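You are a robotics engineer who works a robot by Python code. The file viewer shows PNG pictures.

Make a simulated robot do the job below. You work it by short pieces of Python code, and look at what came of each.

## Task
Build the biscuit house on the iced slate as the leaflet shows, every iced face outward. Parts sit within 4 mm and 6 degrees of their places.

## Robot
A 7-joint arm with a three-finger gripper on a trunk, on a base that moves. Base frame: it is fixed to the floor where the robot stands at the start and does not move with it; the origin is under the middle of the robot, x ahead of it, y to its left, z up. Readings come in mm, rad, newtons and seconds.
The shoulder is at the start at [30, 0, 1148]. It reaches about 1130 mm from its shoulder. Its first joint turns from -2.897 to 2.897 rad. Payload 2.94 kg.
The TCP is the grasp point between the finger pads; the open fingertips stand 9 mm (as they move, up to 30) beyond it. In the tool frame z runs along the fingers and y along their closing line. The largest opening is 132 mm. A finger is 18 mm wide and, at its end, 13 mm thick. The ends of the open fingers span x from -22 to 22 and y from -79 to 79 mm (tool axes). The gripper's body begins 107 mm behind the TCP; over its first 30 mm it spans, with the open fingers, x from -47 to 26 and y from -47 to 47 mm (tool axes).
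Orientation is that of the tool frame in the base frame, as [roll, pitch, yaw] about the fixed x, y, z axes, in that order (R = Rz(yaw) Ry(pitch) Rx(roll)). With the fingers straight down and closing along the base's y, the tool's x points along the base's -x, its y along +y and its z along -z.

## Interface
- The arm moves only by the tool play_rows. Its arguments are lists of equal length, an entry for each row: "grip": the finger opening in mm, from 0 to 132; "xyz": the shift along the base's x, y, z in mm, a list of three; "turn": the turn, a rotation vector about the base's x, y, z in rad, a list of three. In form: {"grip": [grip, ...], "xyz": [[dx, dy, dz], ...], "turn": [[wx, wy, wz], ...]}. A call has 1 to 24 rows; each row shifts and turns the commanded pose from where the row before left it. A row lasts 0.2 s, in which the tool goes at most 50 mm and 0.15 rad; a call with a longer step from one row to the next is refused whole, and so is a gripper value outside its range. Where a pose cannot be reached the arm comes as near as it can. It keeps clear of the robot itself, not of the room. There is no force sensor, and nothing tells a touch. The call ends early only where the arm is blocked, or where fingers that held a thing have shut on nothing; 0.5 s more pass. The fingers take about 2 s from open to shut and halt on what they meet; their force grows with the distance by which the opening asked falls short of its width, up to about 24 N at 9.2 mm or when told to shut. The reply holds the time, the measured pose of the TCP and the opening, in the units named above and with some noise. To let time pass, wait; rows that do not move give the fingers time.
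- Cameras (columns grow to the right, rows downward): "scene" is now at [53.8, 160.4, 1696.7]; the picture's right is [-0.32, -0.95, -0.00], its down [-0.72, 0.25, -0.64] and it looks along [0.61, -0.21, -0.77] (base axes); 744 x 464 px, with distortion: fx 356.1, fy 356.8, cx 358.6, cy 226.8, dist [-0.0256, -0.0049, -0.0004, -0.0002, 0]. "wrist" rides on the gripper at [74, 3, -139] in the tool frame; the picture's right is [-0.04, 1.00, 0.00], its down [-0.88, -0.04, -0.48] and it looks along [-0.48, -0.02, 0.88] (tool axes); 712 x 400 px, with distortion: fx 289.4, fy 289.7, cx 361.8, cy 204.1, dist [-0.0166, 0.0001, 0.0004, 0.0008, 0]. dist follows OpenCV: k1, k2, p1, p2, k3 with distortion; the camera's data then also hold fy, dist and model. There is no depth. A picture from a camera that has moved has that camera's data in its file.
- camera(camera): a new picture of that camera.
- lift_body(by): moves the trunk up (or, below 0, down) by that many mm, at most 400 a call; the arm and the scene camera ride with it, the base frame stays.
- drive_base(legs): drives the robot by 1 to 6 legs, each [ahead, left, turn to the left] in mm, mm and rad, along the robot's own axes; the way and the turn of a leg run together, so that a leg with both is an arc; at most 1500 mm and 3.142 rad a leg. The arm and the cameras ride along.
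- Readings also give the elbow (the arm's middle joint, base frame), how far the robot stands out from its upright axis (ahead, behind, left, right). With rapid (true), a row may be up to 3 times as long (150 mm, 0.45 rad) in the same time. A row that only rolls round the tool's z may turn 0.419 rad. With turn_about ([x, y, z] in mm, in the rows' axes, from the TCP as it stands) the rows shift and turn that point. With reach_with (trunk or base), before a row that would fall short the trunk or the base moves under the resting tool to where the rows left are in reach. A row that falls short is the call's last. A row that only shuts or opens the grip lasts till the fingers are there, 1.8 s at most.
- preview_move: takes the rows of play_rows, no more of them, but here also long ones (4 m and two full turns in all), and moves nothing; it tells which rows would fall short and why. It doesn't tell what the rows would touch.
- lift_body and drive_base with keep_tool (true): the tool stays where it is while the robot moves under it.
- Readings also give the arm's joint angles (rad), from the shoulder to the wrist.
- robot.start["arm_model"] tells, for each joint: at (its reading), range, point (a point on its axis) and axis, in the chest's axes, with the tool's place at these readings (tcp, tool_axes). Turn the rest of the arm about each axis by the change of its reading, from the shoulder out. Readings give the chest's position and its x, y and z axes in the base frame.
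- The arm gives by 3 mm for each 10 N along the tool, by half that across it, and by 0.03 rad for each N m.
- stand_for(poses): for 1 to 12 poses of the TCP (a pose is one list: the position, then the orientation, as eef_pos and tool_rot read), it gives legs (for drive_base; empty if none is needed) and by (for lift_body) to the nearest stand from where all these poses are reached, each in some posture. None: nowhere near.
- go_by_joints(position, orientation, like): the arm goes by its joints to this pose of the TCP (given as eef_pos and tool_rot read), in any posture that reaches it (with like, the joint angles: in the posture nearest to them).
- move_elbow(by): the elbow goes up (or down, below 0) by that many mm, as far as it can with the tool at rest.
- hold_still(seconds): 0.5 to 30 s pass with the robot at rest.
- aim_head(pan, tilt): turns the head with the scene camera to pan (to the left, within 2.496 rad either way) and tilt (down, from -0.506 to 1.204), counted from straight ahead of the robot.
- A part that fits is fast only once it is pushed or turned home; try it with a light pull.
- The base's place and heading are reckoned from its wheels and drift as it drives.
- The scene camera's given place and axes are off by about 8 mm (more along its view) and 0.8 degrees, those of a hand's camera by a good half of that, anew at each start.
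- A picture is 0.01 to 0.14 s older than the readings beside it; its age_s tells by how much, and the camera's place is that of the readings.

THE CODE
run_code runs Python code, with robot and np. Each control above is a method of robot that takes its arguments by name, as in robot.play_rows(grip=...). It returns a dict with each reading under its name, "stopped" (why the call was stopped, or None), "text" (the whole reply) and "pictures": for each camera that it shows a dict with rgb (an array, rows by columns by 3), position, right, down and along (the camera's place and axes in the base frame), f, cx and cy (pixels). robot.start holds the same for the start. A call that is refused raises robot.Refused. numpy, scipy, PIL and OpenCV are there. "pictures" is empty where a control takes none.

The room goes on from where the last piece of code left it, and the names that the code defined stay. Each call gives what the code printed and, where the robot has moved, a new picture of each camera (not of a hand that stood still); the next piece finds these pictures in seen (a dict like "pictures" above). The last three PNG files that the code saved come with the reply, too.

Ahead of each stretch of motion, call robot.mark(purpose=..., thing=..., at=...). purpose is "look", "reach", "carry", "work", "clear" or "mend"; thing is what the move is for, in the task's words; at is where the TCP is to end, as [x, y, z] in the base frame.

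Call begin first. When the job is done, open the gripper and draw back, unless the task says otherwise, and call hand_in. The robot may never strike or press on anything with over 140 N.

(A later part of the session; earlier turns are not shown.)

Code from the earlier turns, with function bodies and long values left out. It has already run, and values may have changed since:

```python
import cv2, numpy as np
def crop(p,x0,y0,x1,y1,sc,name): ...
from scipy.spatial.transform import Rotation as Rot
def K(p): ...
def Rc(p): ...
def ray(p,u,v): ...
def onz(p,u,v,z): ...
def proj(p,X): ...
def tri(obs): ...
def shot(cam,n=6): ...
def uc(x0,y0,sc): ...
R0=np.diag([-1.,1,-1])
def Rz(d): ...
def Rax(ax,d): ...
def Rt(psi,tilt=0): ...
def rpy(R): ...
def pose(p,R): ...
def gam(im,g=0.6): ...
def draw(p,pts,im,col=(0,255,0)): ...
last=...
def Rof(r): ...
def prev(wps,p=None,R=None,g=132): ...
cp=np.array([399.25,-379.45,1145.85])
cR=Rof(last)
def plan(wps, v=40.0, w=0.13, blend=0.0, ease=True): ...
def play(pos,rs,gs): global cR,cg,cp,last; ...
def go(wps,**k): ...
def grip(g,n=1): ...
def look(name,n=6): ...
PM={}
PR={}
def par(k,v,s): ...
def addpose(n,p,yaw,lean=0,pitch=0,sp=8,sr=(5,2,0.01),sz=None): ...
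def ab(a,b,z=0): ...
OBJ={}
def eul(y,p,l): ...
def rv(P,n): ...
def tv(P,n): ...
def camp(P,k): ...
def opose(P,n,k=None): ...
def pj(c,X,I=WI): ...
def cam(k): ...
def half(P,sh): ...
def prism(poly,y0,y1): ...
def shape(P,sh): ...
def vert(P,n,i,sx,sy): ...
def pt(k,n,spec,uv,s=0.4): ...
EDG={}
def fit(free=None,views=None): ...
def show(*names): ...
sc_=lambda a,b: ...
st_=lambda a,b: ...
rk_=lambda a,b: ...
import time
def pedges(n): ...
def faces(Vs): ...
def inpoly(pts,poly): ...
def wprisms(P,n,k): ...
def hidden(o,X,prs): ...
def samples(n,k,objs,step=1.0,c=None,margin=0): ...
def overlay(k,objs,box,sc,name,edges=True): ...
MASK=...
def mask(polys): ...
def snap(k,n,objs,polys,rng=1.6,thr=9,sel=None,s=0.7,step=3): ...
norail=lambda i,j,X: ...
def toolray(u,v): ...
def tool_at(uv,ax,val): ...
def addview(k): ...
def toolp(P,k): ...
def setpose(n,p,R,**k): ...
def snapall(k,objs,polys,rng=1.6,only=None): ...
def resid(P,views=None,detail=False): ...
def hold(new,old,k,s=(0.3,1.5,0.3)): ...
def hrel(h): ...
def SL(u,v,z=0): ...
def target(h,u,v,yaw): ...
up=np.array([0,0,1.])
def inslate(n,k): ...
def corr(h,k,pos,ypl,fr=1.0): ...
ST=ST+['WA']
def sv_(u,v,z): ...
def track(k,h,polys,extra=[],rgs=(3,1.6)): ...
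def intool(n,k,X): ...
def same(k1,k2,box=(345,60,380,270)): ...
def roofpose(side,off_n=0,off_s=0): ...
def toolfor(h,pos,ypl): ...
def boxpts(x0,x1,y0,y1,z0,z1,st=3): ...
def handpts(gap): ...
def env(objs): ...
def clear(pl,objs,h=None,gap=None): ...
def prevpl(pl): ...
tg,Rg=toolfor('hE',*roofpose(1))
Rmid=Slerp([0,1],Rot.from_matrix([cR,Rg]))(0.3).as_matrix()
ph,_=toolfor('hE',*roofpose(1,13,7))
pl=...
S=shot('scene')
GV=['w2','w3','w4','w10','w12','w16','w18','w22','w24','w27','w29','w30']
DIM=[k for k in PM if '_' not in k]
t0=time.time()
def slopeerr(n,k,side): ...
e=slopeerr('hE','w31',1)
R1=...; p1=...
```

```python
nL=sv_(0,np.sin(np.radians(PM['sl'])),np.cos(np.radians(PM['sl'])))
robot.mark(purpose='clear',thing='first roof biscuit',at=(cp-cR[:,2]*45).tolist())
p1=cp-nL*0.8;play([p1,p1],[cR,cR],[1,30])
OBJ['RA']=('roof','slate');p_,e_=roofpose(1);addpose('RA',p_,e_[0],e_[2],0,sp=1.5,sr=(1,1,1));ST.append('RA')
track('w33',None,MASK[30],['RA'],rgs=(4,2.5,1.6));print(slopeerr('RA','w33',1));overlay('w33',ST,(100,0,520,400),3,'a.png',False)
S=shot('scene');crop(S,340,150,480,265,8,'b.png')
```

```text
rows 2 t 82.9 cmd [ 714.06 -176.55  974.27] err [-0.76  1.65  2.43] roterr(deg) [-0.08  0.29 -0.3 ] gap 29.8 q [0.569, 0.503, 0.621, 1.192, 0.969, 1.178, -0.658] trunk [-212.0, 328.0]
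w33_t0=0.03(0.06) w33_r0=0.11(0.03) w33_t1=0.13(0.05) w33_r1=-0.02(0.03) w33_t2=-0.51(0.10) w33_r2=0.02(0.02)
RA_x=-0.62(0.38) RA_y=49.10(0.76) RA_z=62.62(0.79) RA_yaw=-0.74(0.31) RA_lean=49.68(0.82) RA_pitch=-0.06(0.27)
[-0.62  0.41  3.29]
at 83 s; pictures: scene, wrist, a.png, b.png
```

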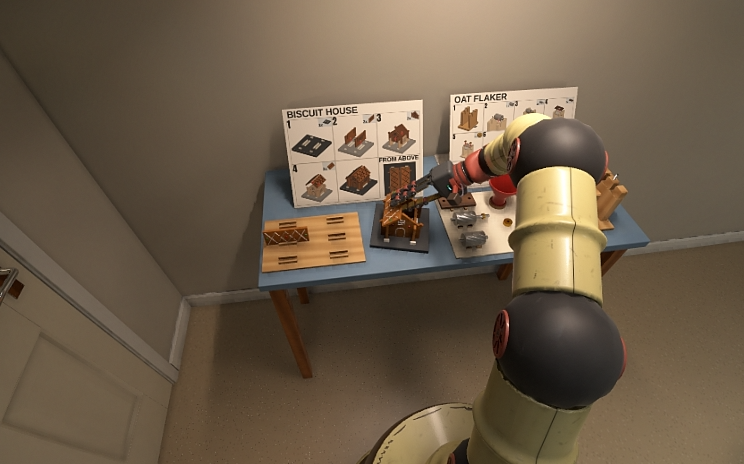

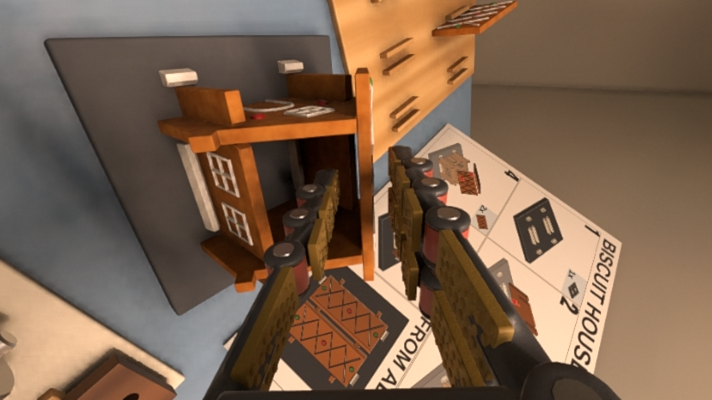

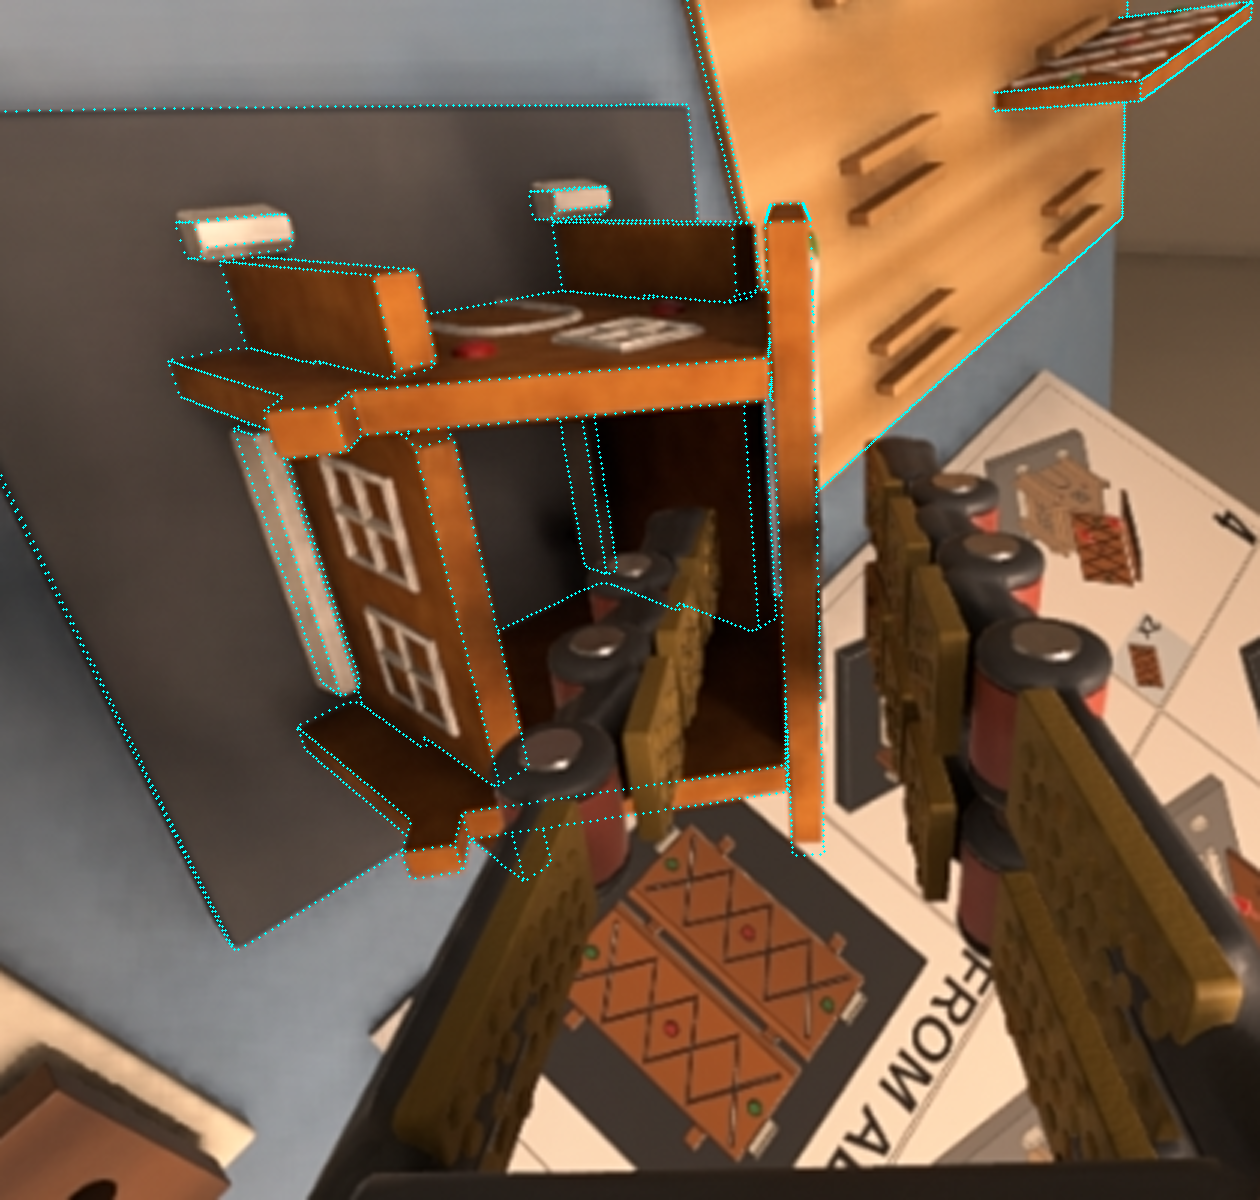

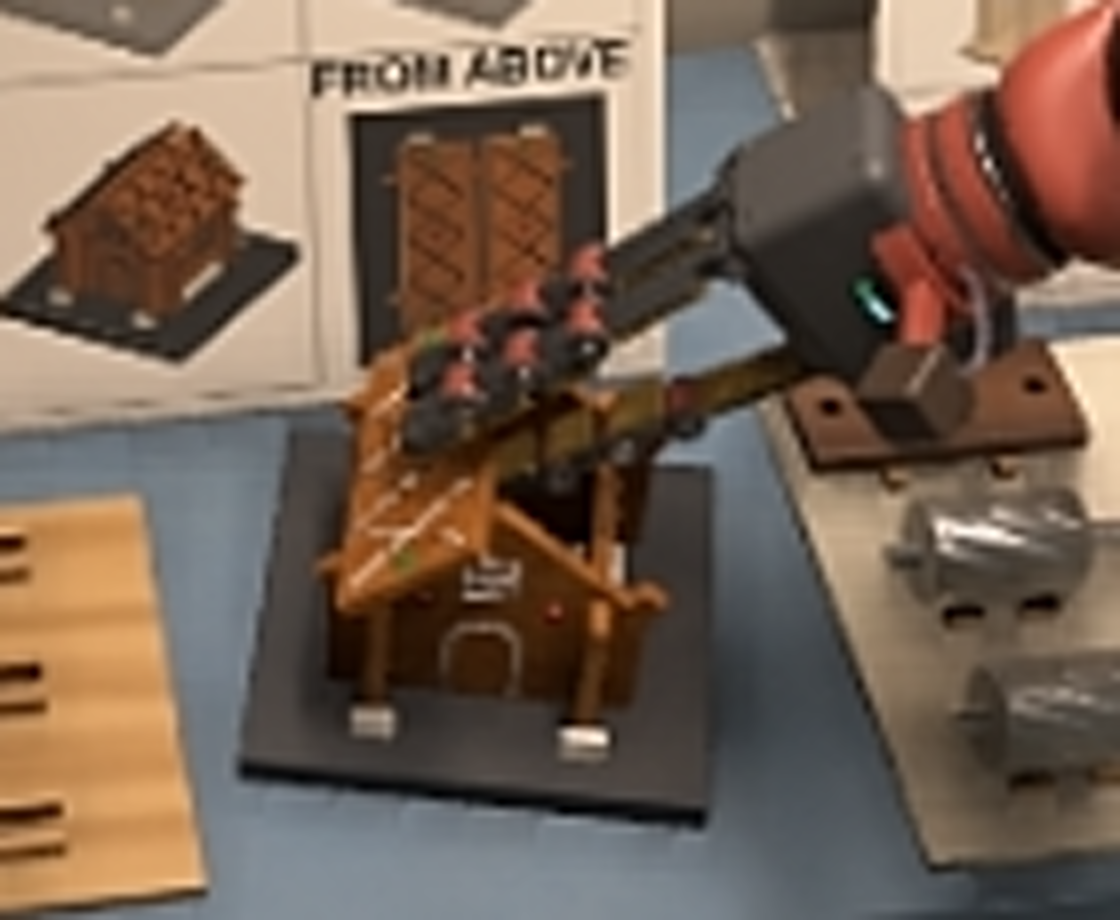

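```python
f3=uc(100,0,3)
pt('w33','RA',(1,1,-1),f3(791,841),0.3);pt('w33','RA',(1,1,1),f3(821,840),0.3)
addpose('RA',p_,e_[0],e_[2],0,sp=1.5,sr=(1,0.3,1));EDG.pop(('w33','RA'));fit(['RA'],['w33'])
for rg in(2,1.6): snapall('w33',ST,MASK[30],rg,only=['RA']);fit(['RA'],['w33'])
show('RA');print(slopeerr('RA','w33',1))
AM=robot.start['arm_model'];CH=np.array([31,-2,1147.]);CR=np.array(last['chest axes']).T
def fk(q):
    R=np.eye(3);t=np.zeros(3);ax=[];pts=[]
    for i in range(7):
        a=np.array(AM['axis'][i]);p=np.array(AM['point'][i]);ax.append(CR@R@a);pts.append(CH+CR@(R@p+t))
        Ri=Rot.from_rotvec(a/np.linalg.norm(a)*(q[i]-AM['at'][i])).as_matrix();t=t+R@(p-Ri@p);R=R@Ri
    return CH+CR@(R@np.array(AM['tcp'])+t),CR@R@np.array(AM['tool_axes']).T,np.array(ax),np.array(pts)
def simik(pl,q=None,every=2):
    q=np.array(last['joint angles'] if q is None else q,float);Q=[]
    for p,R in zip(pl[0],pl[1]):
        for it in range(30):
            P_,R_,ax,pts=fk(q);e=np.r_[(p-P_)/1000,Rot.from_matrix(R@R_.T).as_rotvec()];J=np.r_[np.cross(ax,(P_-pts)/1000).T,ax.T];q=q+0.4*np.linalg.pinv(J)@e
        Q.append(q)
    Q=np.array(Q);print(Q[::every],Q[-1],'max step',abs(np.diff(Q,axis=0)).max(0));return q
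pw,Rw=opose(PM,'rL');RG=Rt(PM['rL_yaw']-90,-50);TG=pw+Rw@[0,0,33]-RG[:,2]*1.0;print(TG)
PH=TG-RG[:,2]*30+up*30
p1=cp-cR[:,2]*42
pl=plan([(p1,cR,30,14),(p1-cR[:,2]*10+up*45,cR,30,28),(np.array([705,-20,1050.]),Rt(-18,-5),132),(PH+up*35,Rt(-11.5,-42),132,35),(PH,RG,132,15)],w=0.12,blend=0.5)
clear(pl,ST);prevpl(pl);qq=simik(pl)
```

```text
RA_x=-0.77(0.43) RA_y=52.24(0.42) RA_z=60.06(0.39) RA_yaw=-0.51(0.33) RA_lean=49.83(0.29) RA_pitch=0.23(0.28)
[-0.77  0.48 -0.76]
[767.01 159.95 899.85]
clearance fingers/body/part
 [[  9   9  15  28  46  61  60  51  45  44  48  60  78  91  95  83  71  59  48  37  26  21]
 [ 99 109 110 117 134 158 170 166 162 162 168 179 181 194 208 199 187 176 152 130 108  98]]
every row is in reach
[[ 0.58  0.53  0.61  1.16  0.96  1.2  -0.65]
 [ 0.61  0.52  0.59  1.16  0.94  1.23 -0.64]
 [ 0.62  0.48  0.56  1.17  0.91  1.28 -0.6 ]
 [ 0.53  0.37  0.56  1.24  0.79  1.16 -0.5 ]
 [ 0.38  0.28  0.56  1.31  0.58  1.   -0.31]
 [ 0.21  0.25  0.53  1.34  0.3   0.92 -0.03]
 [ 0.03  0.27  0.51  1.33 -0.01  0.94  0.29]
 [-0.1   0.19  0.59  1.42 -0.16  0.68  0.49]
 [-0.23  0.12  0.73  1.44 -0.53  0.44  0.91]
 [-0.36 -0.01  1.11  1.23 -1.14  0.4   1.54]
 [-0.4  -0.1   1.4   1.04 -1.45  0.44  1.86]] [-0.4  -0.12  1.47  0.99 -1.52  0.45  1.93] max step [0.09 0.08 0.22 0.14 0.31 0.15 0.33]
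at 83 s; pictures: scene, wrist
```

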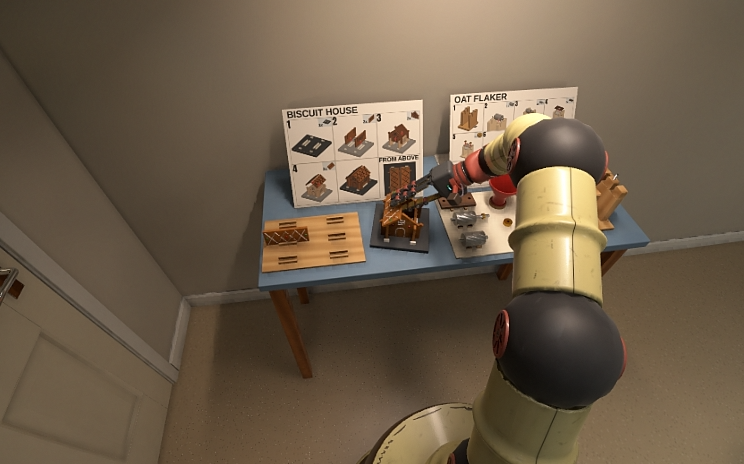

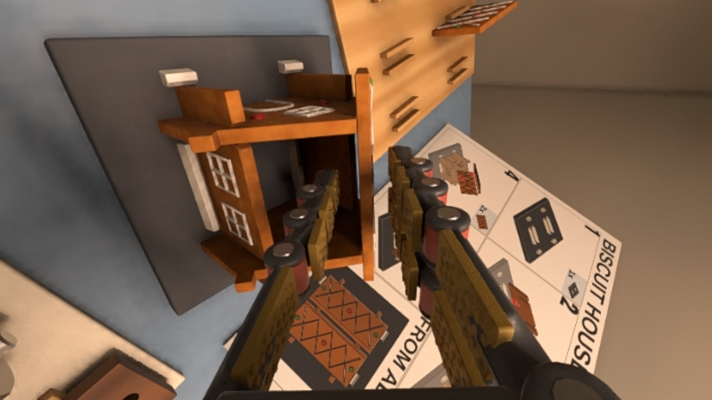

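```python
robot.mark(purpose='clear',thing='first roof biscuit',at=(p1-cR[:,2]*10+up*45).tolist())
pl=plan([(p1,cR,30,14),(p1-cR[:,2]*10+up*45,cR,30,28),(np.array([705,-20,1050.]),Rt(-18,-5),132,44),(PH+up*35,Rt(-11.5,-42),132,26),(PH,RG,132,15)],w=0.125,blend=0.5)
print(len(pl[0]))
robot.mark(purpose='reach',thing='second roof biscuit',at=TG.tolist())
play(*pl)
track('w34',None,MASK[132],rgs=(4,2.5,1.6))
print(intool('rL','w34',[0,0,33]),(RG@R0).T@(TG+RG[:,2]-PH));overlay('w34',ST,(100,0,620,400),3,'a.png',False)
```

```text
23
rows 23 t 88.8 cmd [744.49 164.53 949.13] err [-0.79  1.77  0.27] roterr(deg) [ 0.03  0.03 -0.2 ] gap 131.9 q [-0.405, -0.136, 1.456, 1.026, -1.531, 0.452, 1.95] trunk [-212.0, 328.0]
w34_t0=-0.45(0.19) w34_r0=0.10(0.02) w34_t1=-0.53(0.08) w34_r1=0.06(0.06) w34_t2=0.19(0.07) w34_r2=-0.09(0.04)
[-22.     0.55 -50.96] [-22.98  -0.   -50.28]
at 89 s; pictures: scene, wrist, a.png
```

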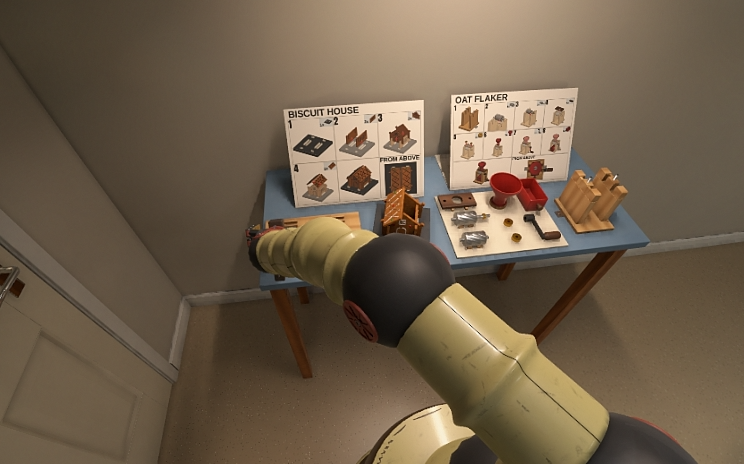

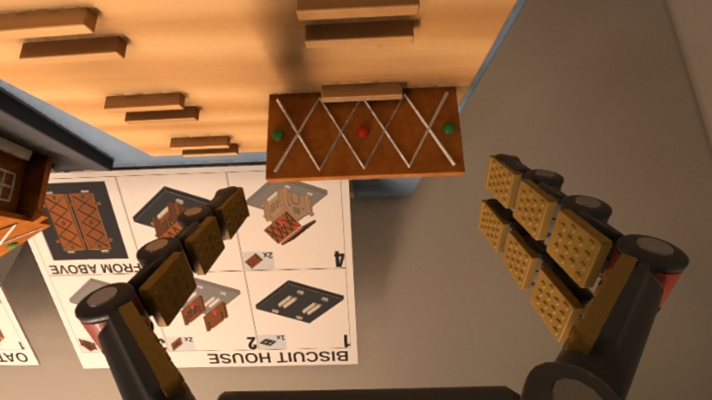

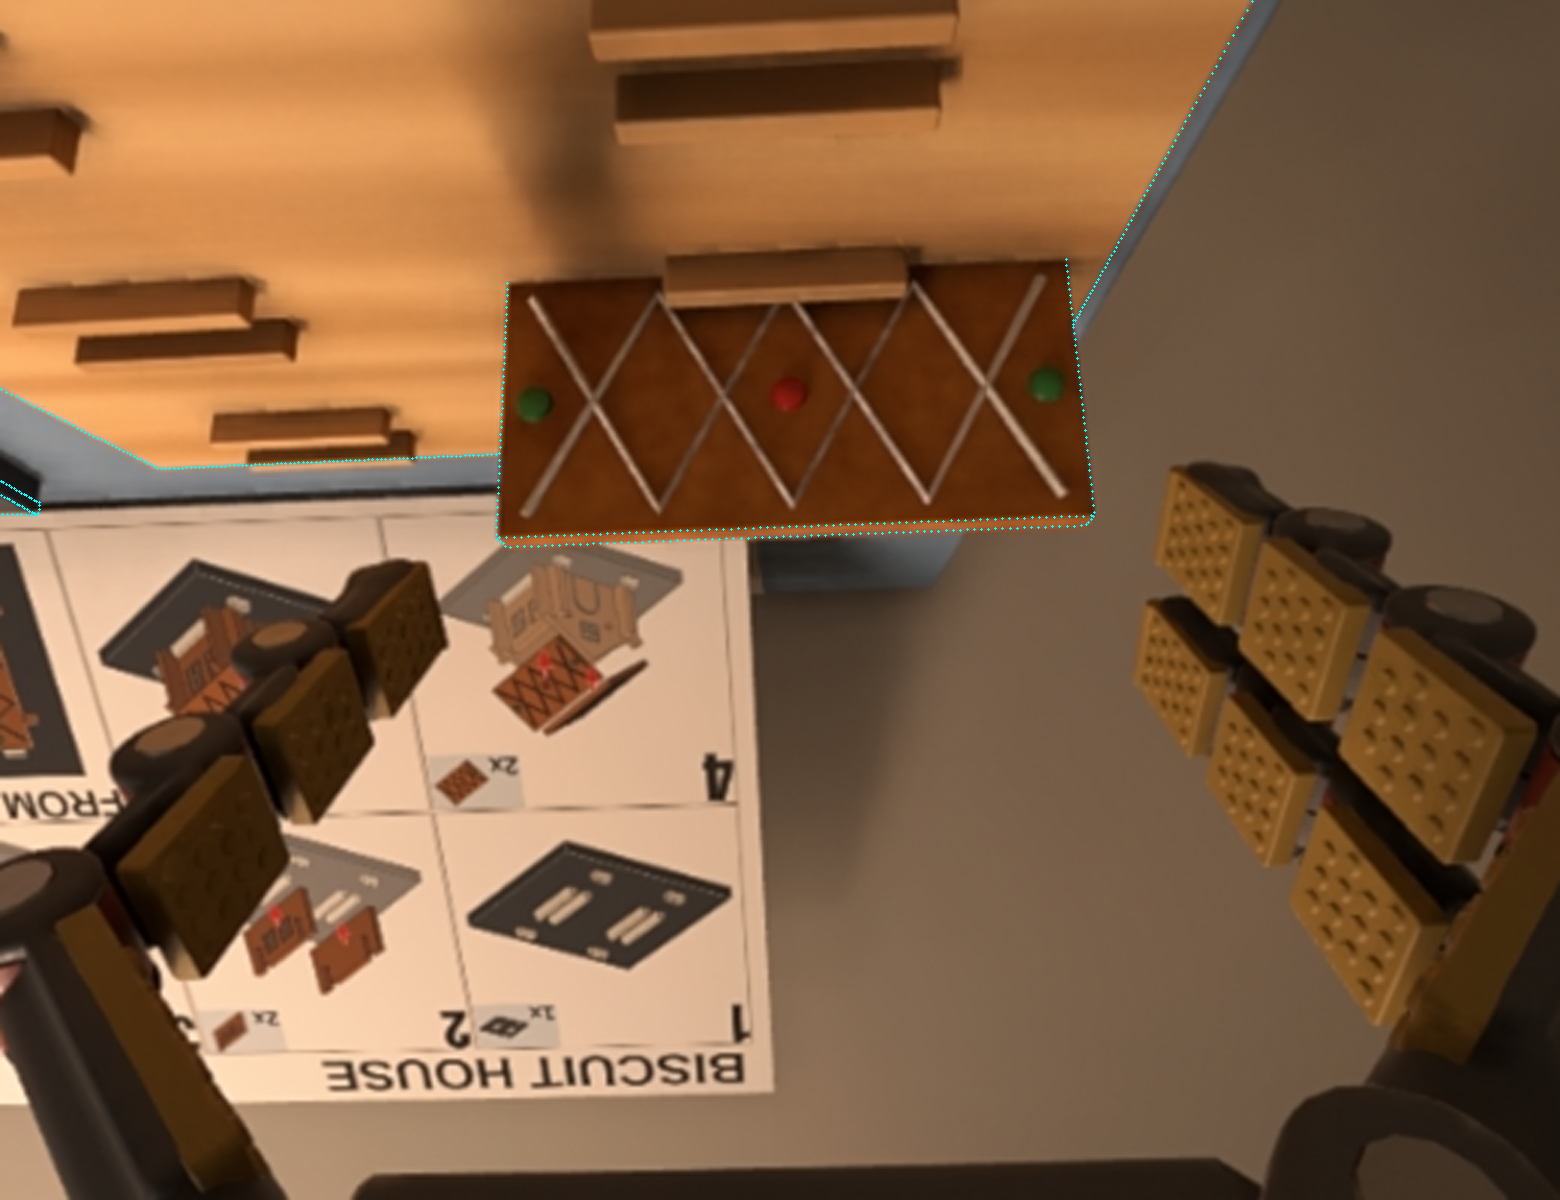

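```python
TG2=TG+RG[:,1]*0.3
robot.mark(purpose='reach',thing='second roof biscuit',at=TG2.tolist())
go([(TG2,RG,132,8)])
track('w35',None,MASK[132],rgs=(4,2.5,1.6))
print(intool('rL','w35',[0,0,33]));overlay('w35',ST,(100,0,620,400),3,'a.png',False)
```

```text
rows 8 t 90.8 cmd [767.07 160.24 899.85] err [-0.67  1.96  2.95] roterr(deg) [-0.05  0.05 -0.29] gap 131.9 q [-0.38, -0.002, 1.485, 0.901, -1.632, 0.436, 2.042] trunk [-212.0, 328.0]
w35_t0=-0.35(0.14) w35_r0=0.17(0.03) w35_t1=-0.83(0.10) w35_r1=0.03(0.06) w35_t2=-0.45(0.09) w35_r2=-0.04(0.04)
[-0.07  0.11 -2.39]
at 91 s; pictures: scene, wrist, a.png
```

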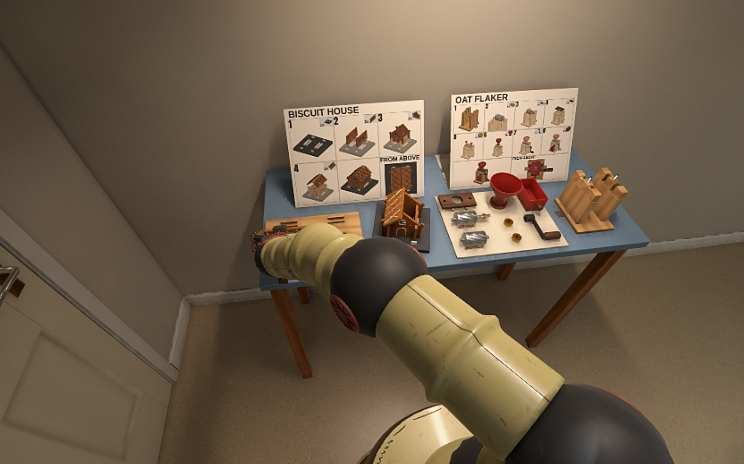

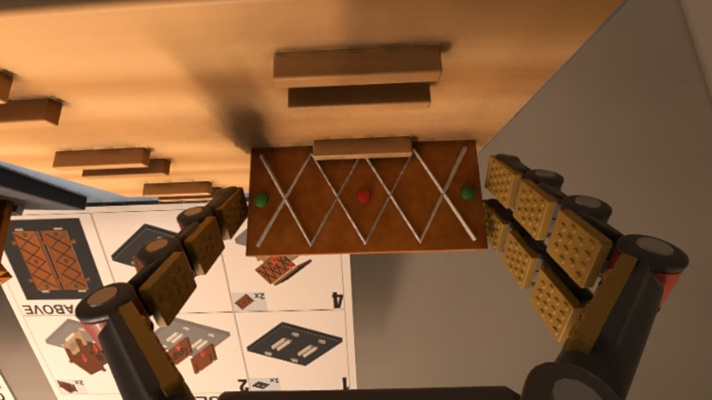

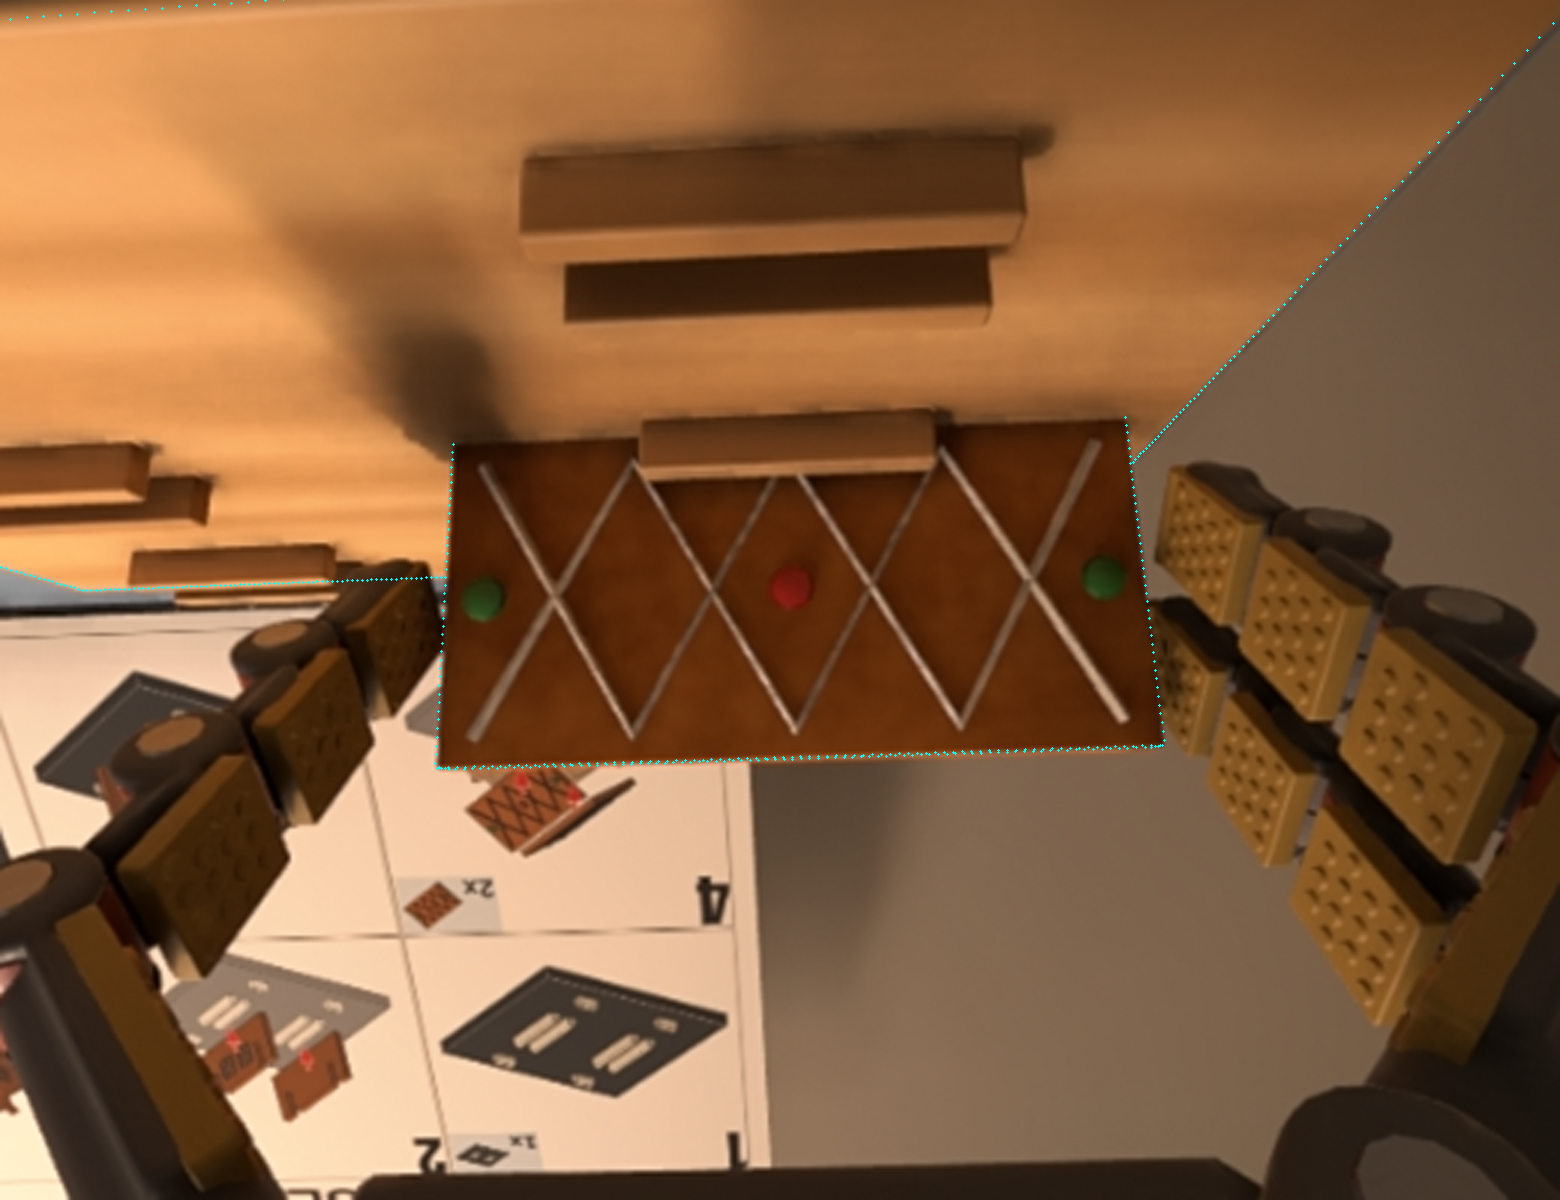

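```python
p1=cp+RG[:,2]*0.8;play([p1,p1],[cR,cR],[132,119])
MASK[124]=[[(60,400),(75,295),(140,235),(185,198),(246,176),(250,215),(208,310),(165,335),(205,400)],[(476,146),(530,150),(620,215),(695,235),(640,400),(520,400),(525,320),(488,245),(478,200)],MASK[36][2]]
look('w36');addview('w36');ST.remove('rL');hold('hF','rL','w36',(2,2,1));PR['hF_lean']=(PR['hF_lean'][0],3);PR['hF_pitch']=(PR['hF_pitch'][0],1)
for rg in(4,2.5,1.6):
    snapall('w36',ST+['hF'],MASK[124],rg);fit(['w36','hF'],['w36'])
show('w36','hF');print(intool('hF','w36',[0,0,33]));overlay('w36',ST+['hF'],(150,80,600,330),3,'a.png',False)
```

```text
rows 2 t 91.6 cmd [767.67 160.12 899.34] err [-2.17 -0.22  0.76] roterr(deg) [-0.04  0.11 -0.18] gap 124.7 q [-0.38, 0.0, 1.485, 0.899, -1.632, 0.436, 2.04] trunk [-212.0, 328.0]
w36_t0=0.11(0.20) w36_r0=0.08(0.04) w36_t1=0.57(0.18) w36_r1=0.05(0.07) w36_t2=0.19(0.15) w36_r2=-0.07(0.05)
hF_x=-24.92(0.32) hF_y=-0.04(0.40) hF_z=-23.25(0.35) hF_yaw=90.15(0.63) hF_lean=49.93(0.64) hF_pitch=-0.09(0.77)
[ 0.33 -0.01 -2.01]
at 92 s; pictures: scene, wrist, a.png
```

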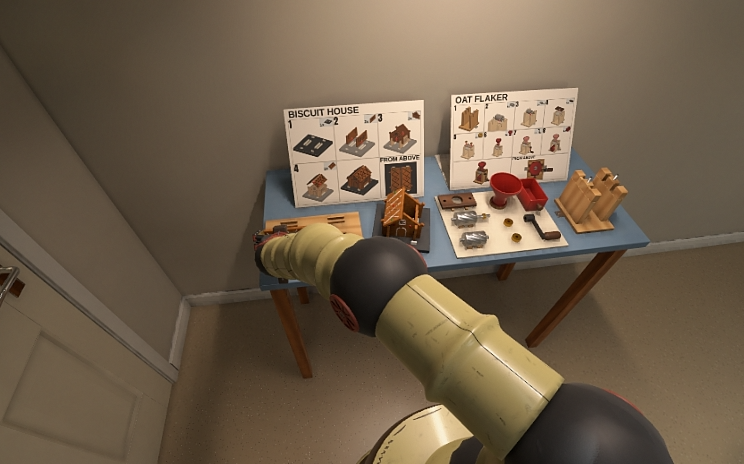

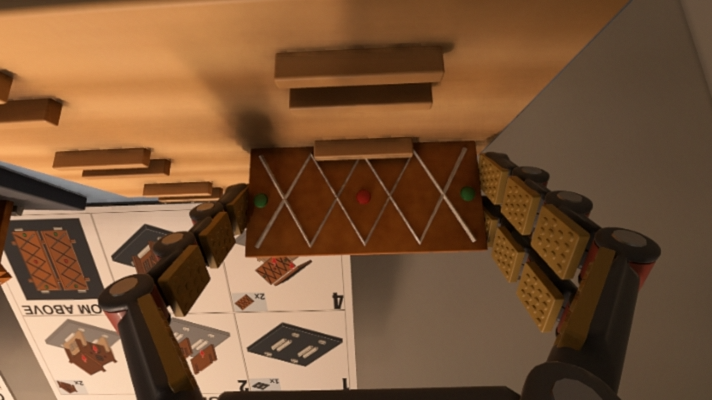

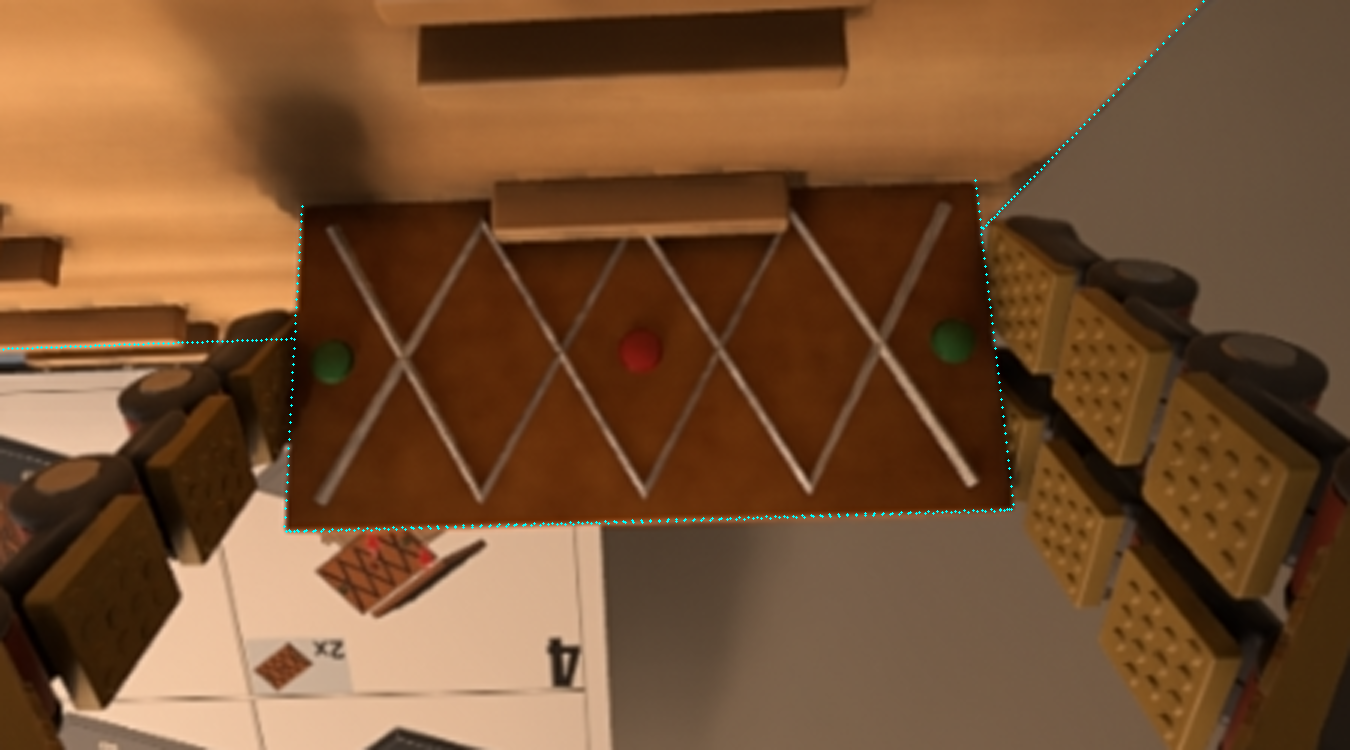

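```python
tg,Rg=toolfor('hF',*roofpose(-1))
robot.mark(purpose='carry',thing='second roof biscuit',at=tg.tolist())
go([(cp+up*24,cR,119,8)])
OBJ['hF2']=('roof','tool');setpose('hF2',*hrel('hF'),sp=2,sr=(1,3,1))
track('w37','hF2',MASK[124],['hF2'],rgs=(4,2.5,1.6))
d=hrel('hF2')[0]-hrel('hF')[0];print('slip',d,len(EDG['w37','hF2']['i']))
assert abs(d).max()<2.5 and last['finger_gap']>122 and len(EDG['w37','hF2']['i'])>40
ph,Rg=toolfor('hF2',*roofpose(-1,14,6))
pl=plan([(cp+up*35,Rt(-11.5,-45),119,18),(np.array([745,90,1020.]),Rt(-3,-12),119,20),(np.array([722,-70,1040.]),Rt(40,0),119,34),(ph+up*58,Rg,119,32),(ph,Rg,119,14)],w=0.13,blend=0.6)
clear(pl,ST,'hF2',124.7);prevpl(pl);qq=simik(pl)
```

```text
rows 4 t 92.7 cmd [767.67 160.12 923.34] err [-1.27  0.78  0.76] roterr(deg) [ 0.08  0.26 -0.2 ] gap 124.7 q [-0.38, -0.03, 1.442, 0.951, -1.583, 0.435, 1.988] trunk [-212.0, 328.0]
w37_t0=-0.78(0.31) w37_r0=0.02(0.05) w37_t1=0.35(0.23) w37_r1=0.05(0.06) w37_t2=-0.16(0.16) w37_r2=-0.06(0.05)
hF2_x=-24.16(0.15) hF2_y=-0.03(0.18) hF2_z=-23.01(0.39) hF2_yaw=90.02(0.21) hF2_lean=49.63(0.65) hF2_pitch=0.16(0.55)
(array([-102.82,  323.31,   17.7 ]), array([104.96,   0.09,  -0.12]))
slip [0.77 0.01 0.24] 55
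clearance fingers/body/part
 [[ 41  58  73  89 106 121 135 132 118 108 101  95  83  70  56  48  45  41  34  24  16  13  13]
 [ 76  99 125 155 184 194 182 169 160 151 143 137 131 128 128 129 130 132 130 127 123 110 103]
 [ 34  50  66  82  95 108 122 131 113  98  87  81  71  55  41  35  38  51  49  39  28  15   8]]
every row is in reach
[[-0.37  0.01  1.38  0.97 -1.53  0.42  1.93]
 [-0.34  0.08  1.07  1.2  -1.22  0.37  1.6 ]
 [-0.25  0.3   0.54  1.49 -0.52  0.39  0.81]
 [-0.17  0.39  0.38  1.44 -0.11  0.66  0.31]
 [-0.08  0.42  0.34  1.41 -0.01  0.81 -0.04]
 [ 0.    0.44  0.32  1.38  0.02  0.91 -0.38]
 [ 0.08  0.47  0.29  1.34  0.01  1.01 -0.69]
 [ 0.16  0.48  0.29  1.33 -0.    1.04 -0.97]
 [ 0.25  0.49  0.29  1.32 -0.    1.04 -1.24]
 [ 0.3   0.51  0.3   1.31 -0.    1.02 -1.4 ]
 [ 0.3   0.53  0.31  1.32 -0.    0.97 -1.4 ]
 [ 0.3   0.55  0.33  1.32 -0.    0.94 -1.4 ]] [ 0.3   0.55  0.33  1.32 -0.    0.94 -1.4 ] max step [0.05 0.12 0.3  0.18 0.37 0.16 0.42]
at 93 s; pictures: scene, wrist
```

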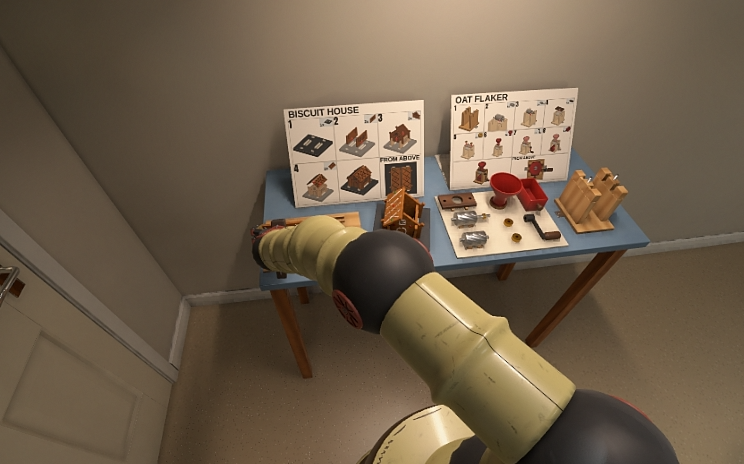

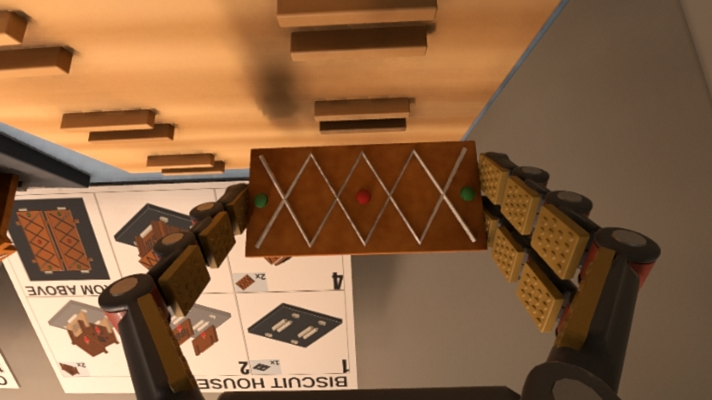

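```python
pl=plan([(cp+up*30,Rt(-11.5,-45),119,20),(np.array([745,90,1020.]),Rt(-3,-12),119,15),(np.array([722,-70,1040.]),Rt(40,0),119,36),(ph+up*58,Rg,119,36),(ph,Rg,119,16)],w=0.14,blend=0.6)
robot.mark(purpose='carry',thing='second roof biscuit',at=tg.tolist())
play(*pl)
OBJ['hF3']=('roof','tool');setpose('hF3',*hrel('hF2'),sp=2,sr=(1,1.5,1))
look('w38');addview('w38')
for rg in(4,2.5,1.6):
    snapall('w38',ST+['hF3'],MASK[124],rg);fit(['w38','hF3'],['w38'])
show('w38','hF3');print(inslate('hF3','w38'),slopeerr('hF3','w38',-1));overlay('w38',ST+['hF3'],(180,30,560,330),4,'a.png',False)
S=shot('scene');crop(S,340,150,480,265,8,'b.png')
```

```text
rows 23 t 98.4 cmd [ 700.36 -202.26  969.81] err [-1.26  2.06  1.89] roterr(deg) [ 0.05 -0.14 -0.05] gap 124.7 q [0.305, 0.515, 0.351, 1.342, 0.0, 0.93, -1.408] trunk [-212.0, 328.0]
w38_t0=0.32(0.11) w38_r0=-0.02(0.04) w38_t1=0.74(0.10) w38_r1=-0.02(0.05) w38_t2=0.36(0.11) w38_r2=0.03(0.02)
hF3_x=-23.98(0.11) hF3_y=-0.22(0.18) hF3_z=-23.72(0.16) hF3_yaw=89.92(0.19) hF3_lean=50.14(0.48) hF3_pitch=0.36(0.29)
(array([ -0.89, -53.6 ,  74.89]), array([179.94,   0.3 ,  50.26])) [-0.89 13.55  6.74]
at 98 s; pictures: scene, wrist, a.png, b.png
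```

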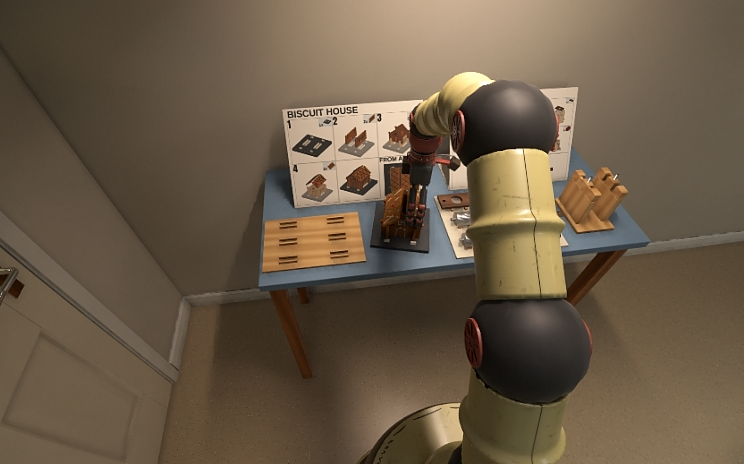

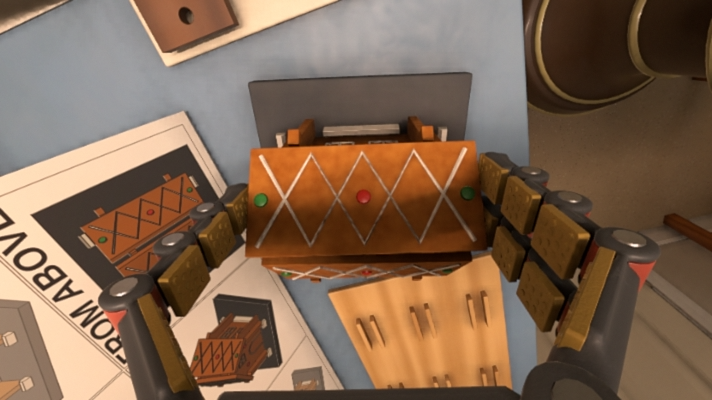

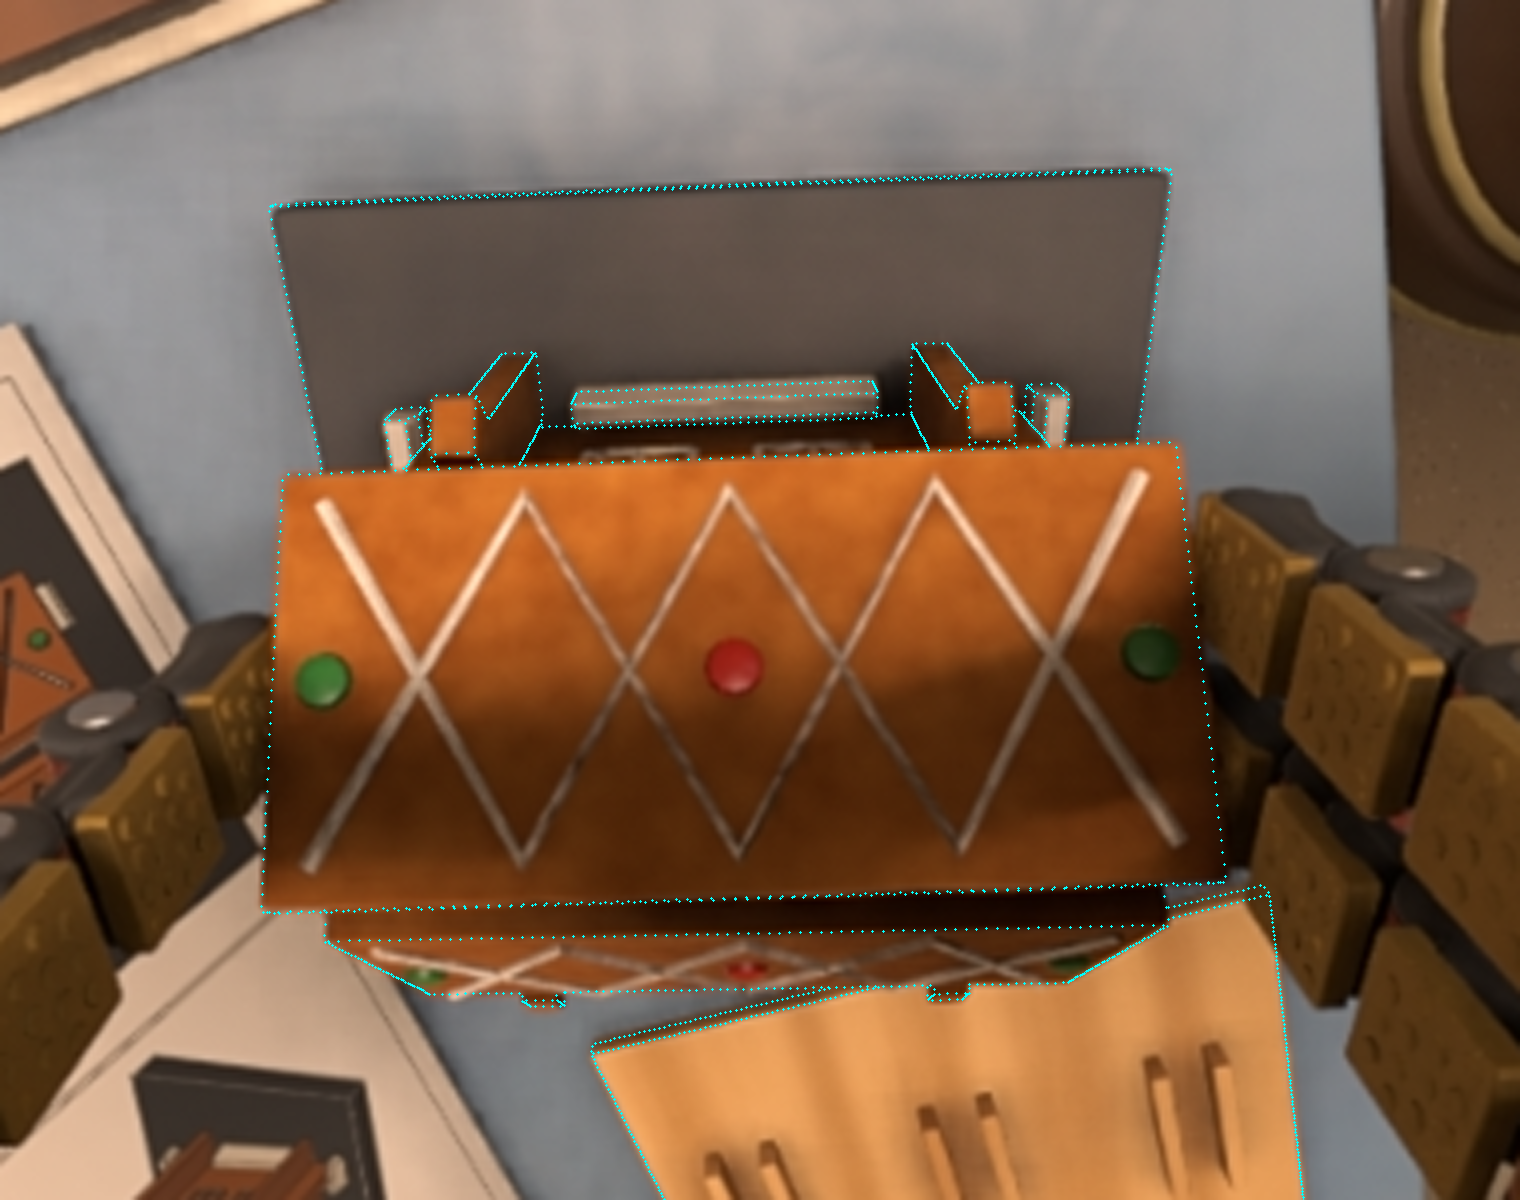

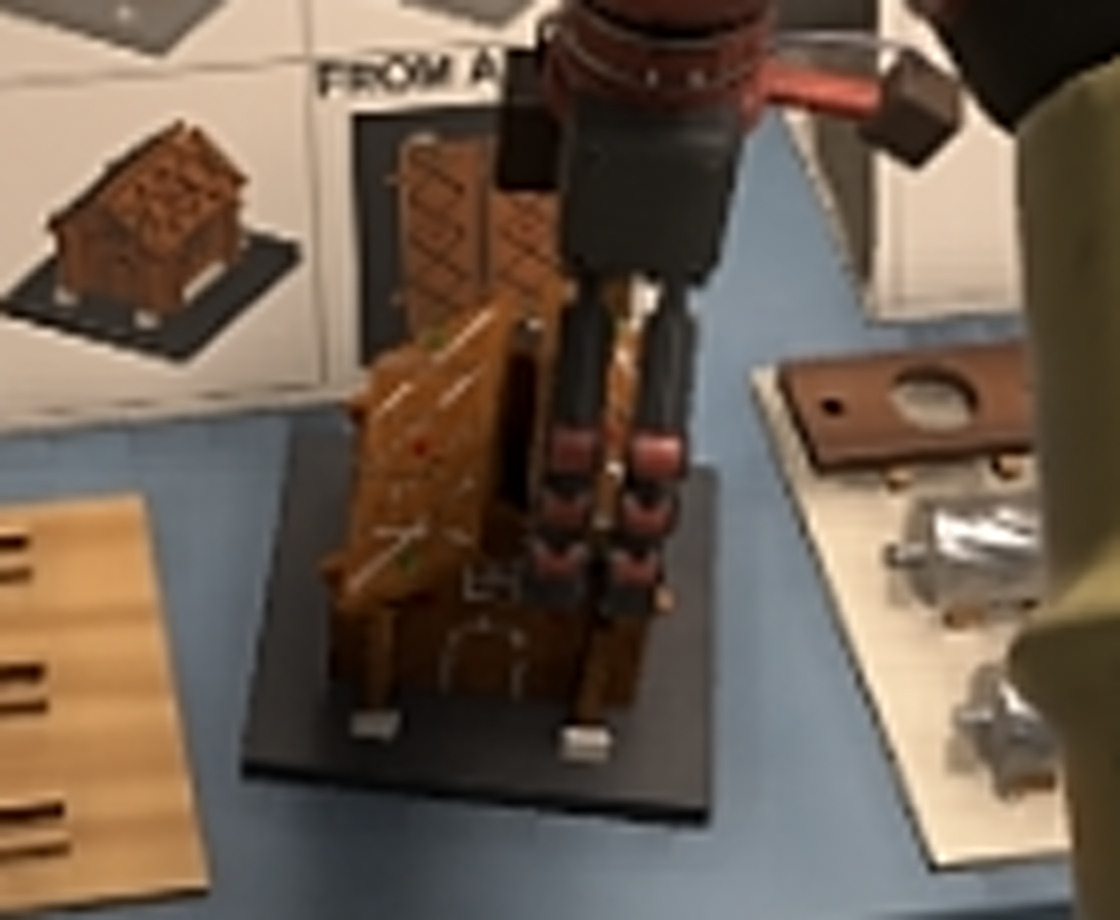

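```python
p1,R1=corr('hF3','w38',*roofpose(-1,2.2,2.8),fr=0.5)
robot.mark(purpose='carry',thing='second roof biscuit',at=corr('hF3','w38',*roofpose(-1,0,0.7))[0].tolist())
go([(p1,R1,119,3.2)])
track('w39','hF3',MASK[124],rgs=(4,2.5,1.6));e=slopeerr('hF3','w39',-1);print(e)
if abs(e[0])<2.5 and 0<e[1]<4.5 and 0.5<e[2]<5.5:
    p1,R1=corr('hF3','w39',*roofpose(-1,-0.1,0.7),fr=0)
    go([(p1,R1,119,1.5)])
    track('w40','hF3',MASK[124],rgs=(4,2.5,1.6));print(slopeerr('hF3','w40',-1));overlay('w40',ST+['hF3'],(180,30,560,330),4,'a.png',False)
```

```text
rows 5 t 99.7 cmd [ 703.1  -198.91  958.68] err [-1.6   1.31  2.62] roterr(deg) [-0.1  -0.23 -0.08] gap 124.7 q [0.3, 0.529, 0.356, 1.337, 0.0, 0.916, -1.403] trunk [-212.0, 328.0]
w39_t0=0.82(0.10) w39_r0=-0.01(0.04) w39_t1=0.47(0.08) w39_r1=0.02(0.05) w39_t2=-0.42(0.10) w39_r2=0.03(0.02)
(array([  0.49, -49.92,  63.84]), array([179.96,   0.26,  50.19]))
[0.49 2.73 2.43]
rows 4 t 100.7 cmd [ 702.89 -198.25  955.4 ] err [-0.59  2.45  2.2 ] roterr(deg) [-0.1  -0.23 -0.08] gap 124.7 q [0.298, 0.532, 0.36, 1.337, 0.002, 0.911, -1.403] trunk [-212.0, 328.0]
w40_t0=0.43(0.09) w40_r0=0.03(0.04) w40_t1=-0.05(0.07) w40_r1=-0.01(0.05) w40_t2=-0.29(0.08) w40_r2=0.03(0.02)
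(array([ -0.05, -49.02,  60.01]), array([179.94,   0.2 ,  50.15]))
[-0.05 -0.78  0.65]
at 101 s; pictures: scene, wrist, a.png
```

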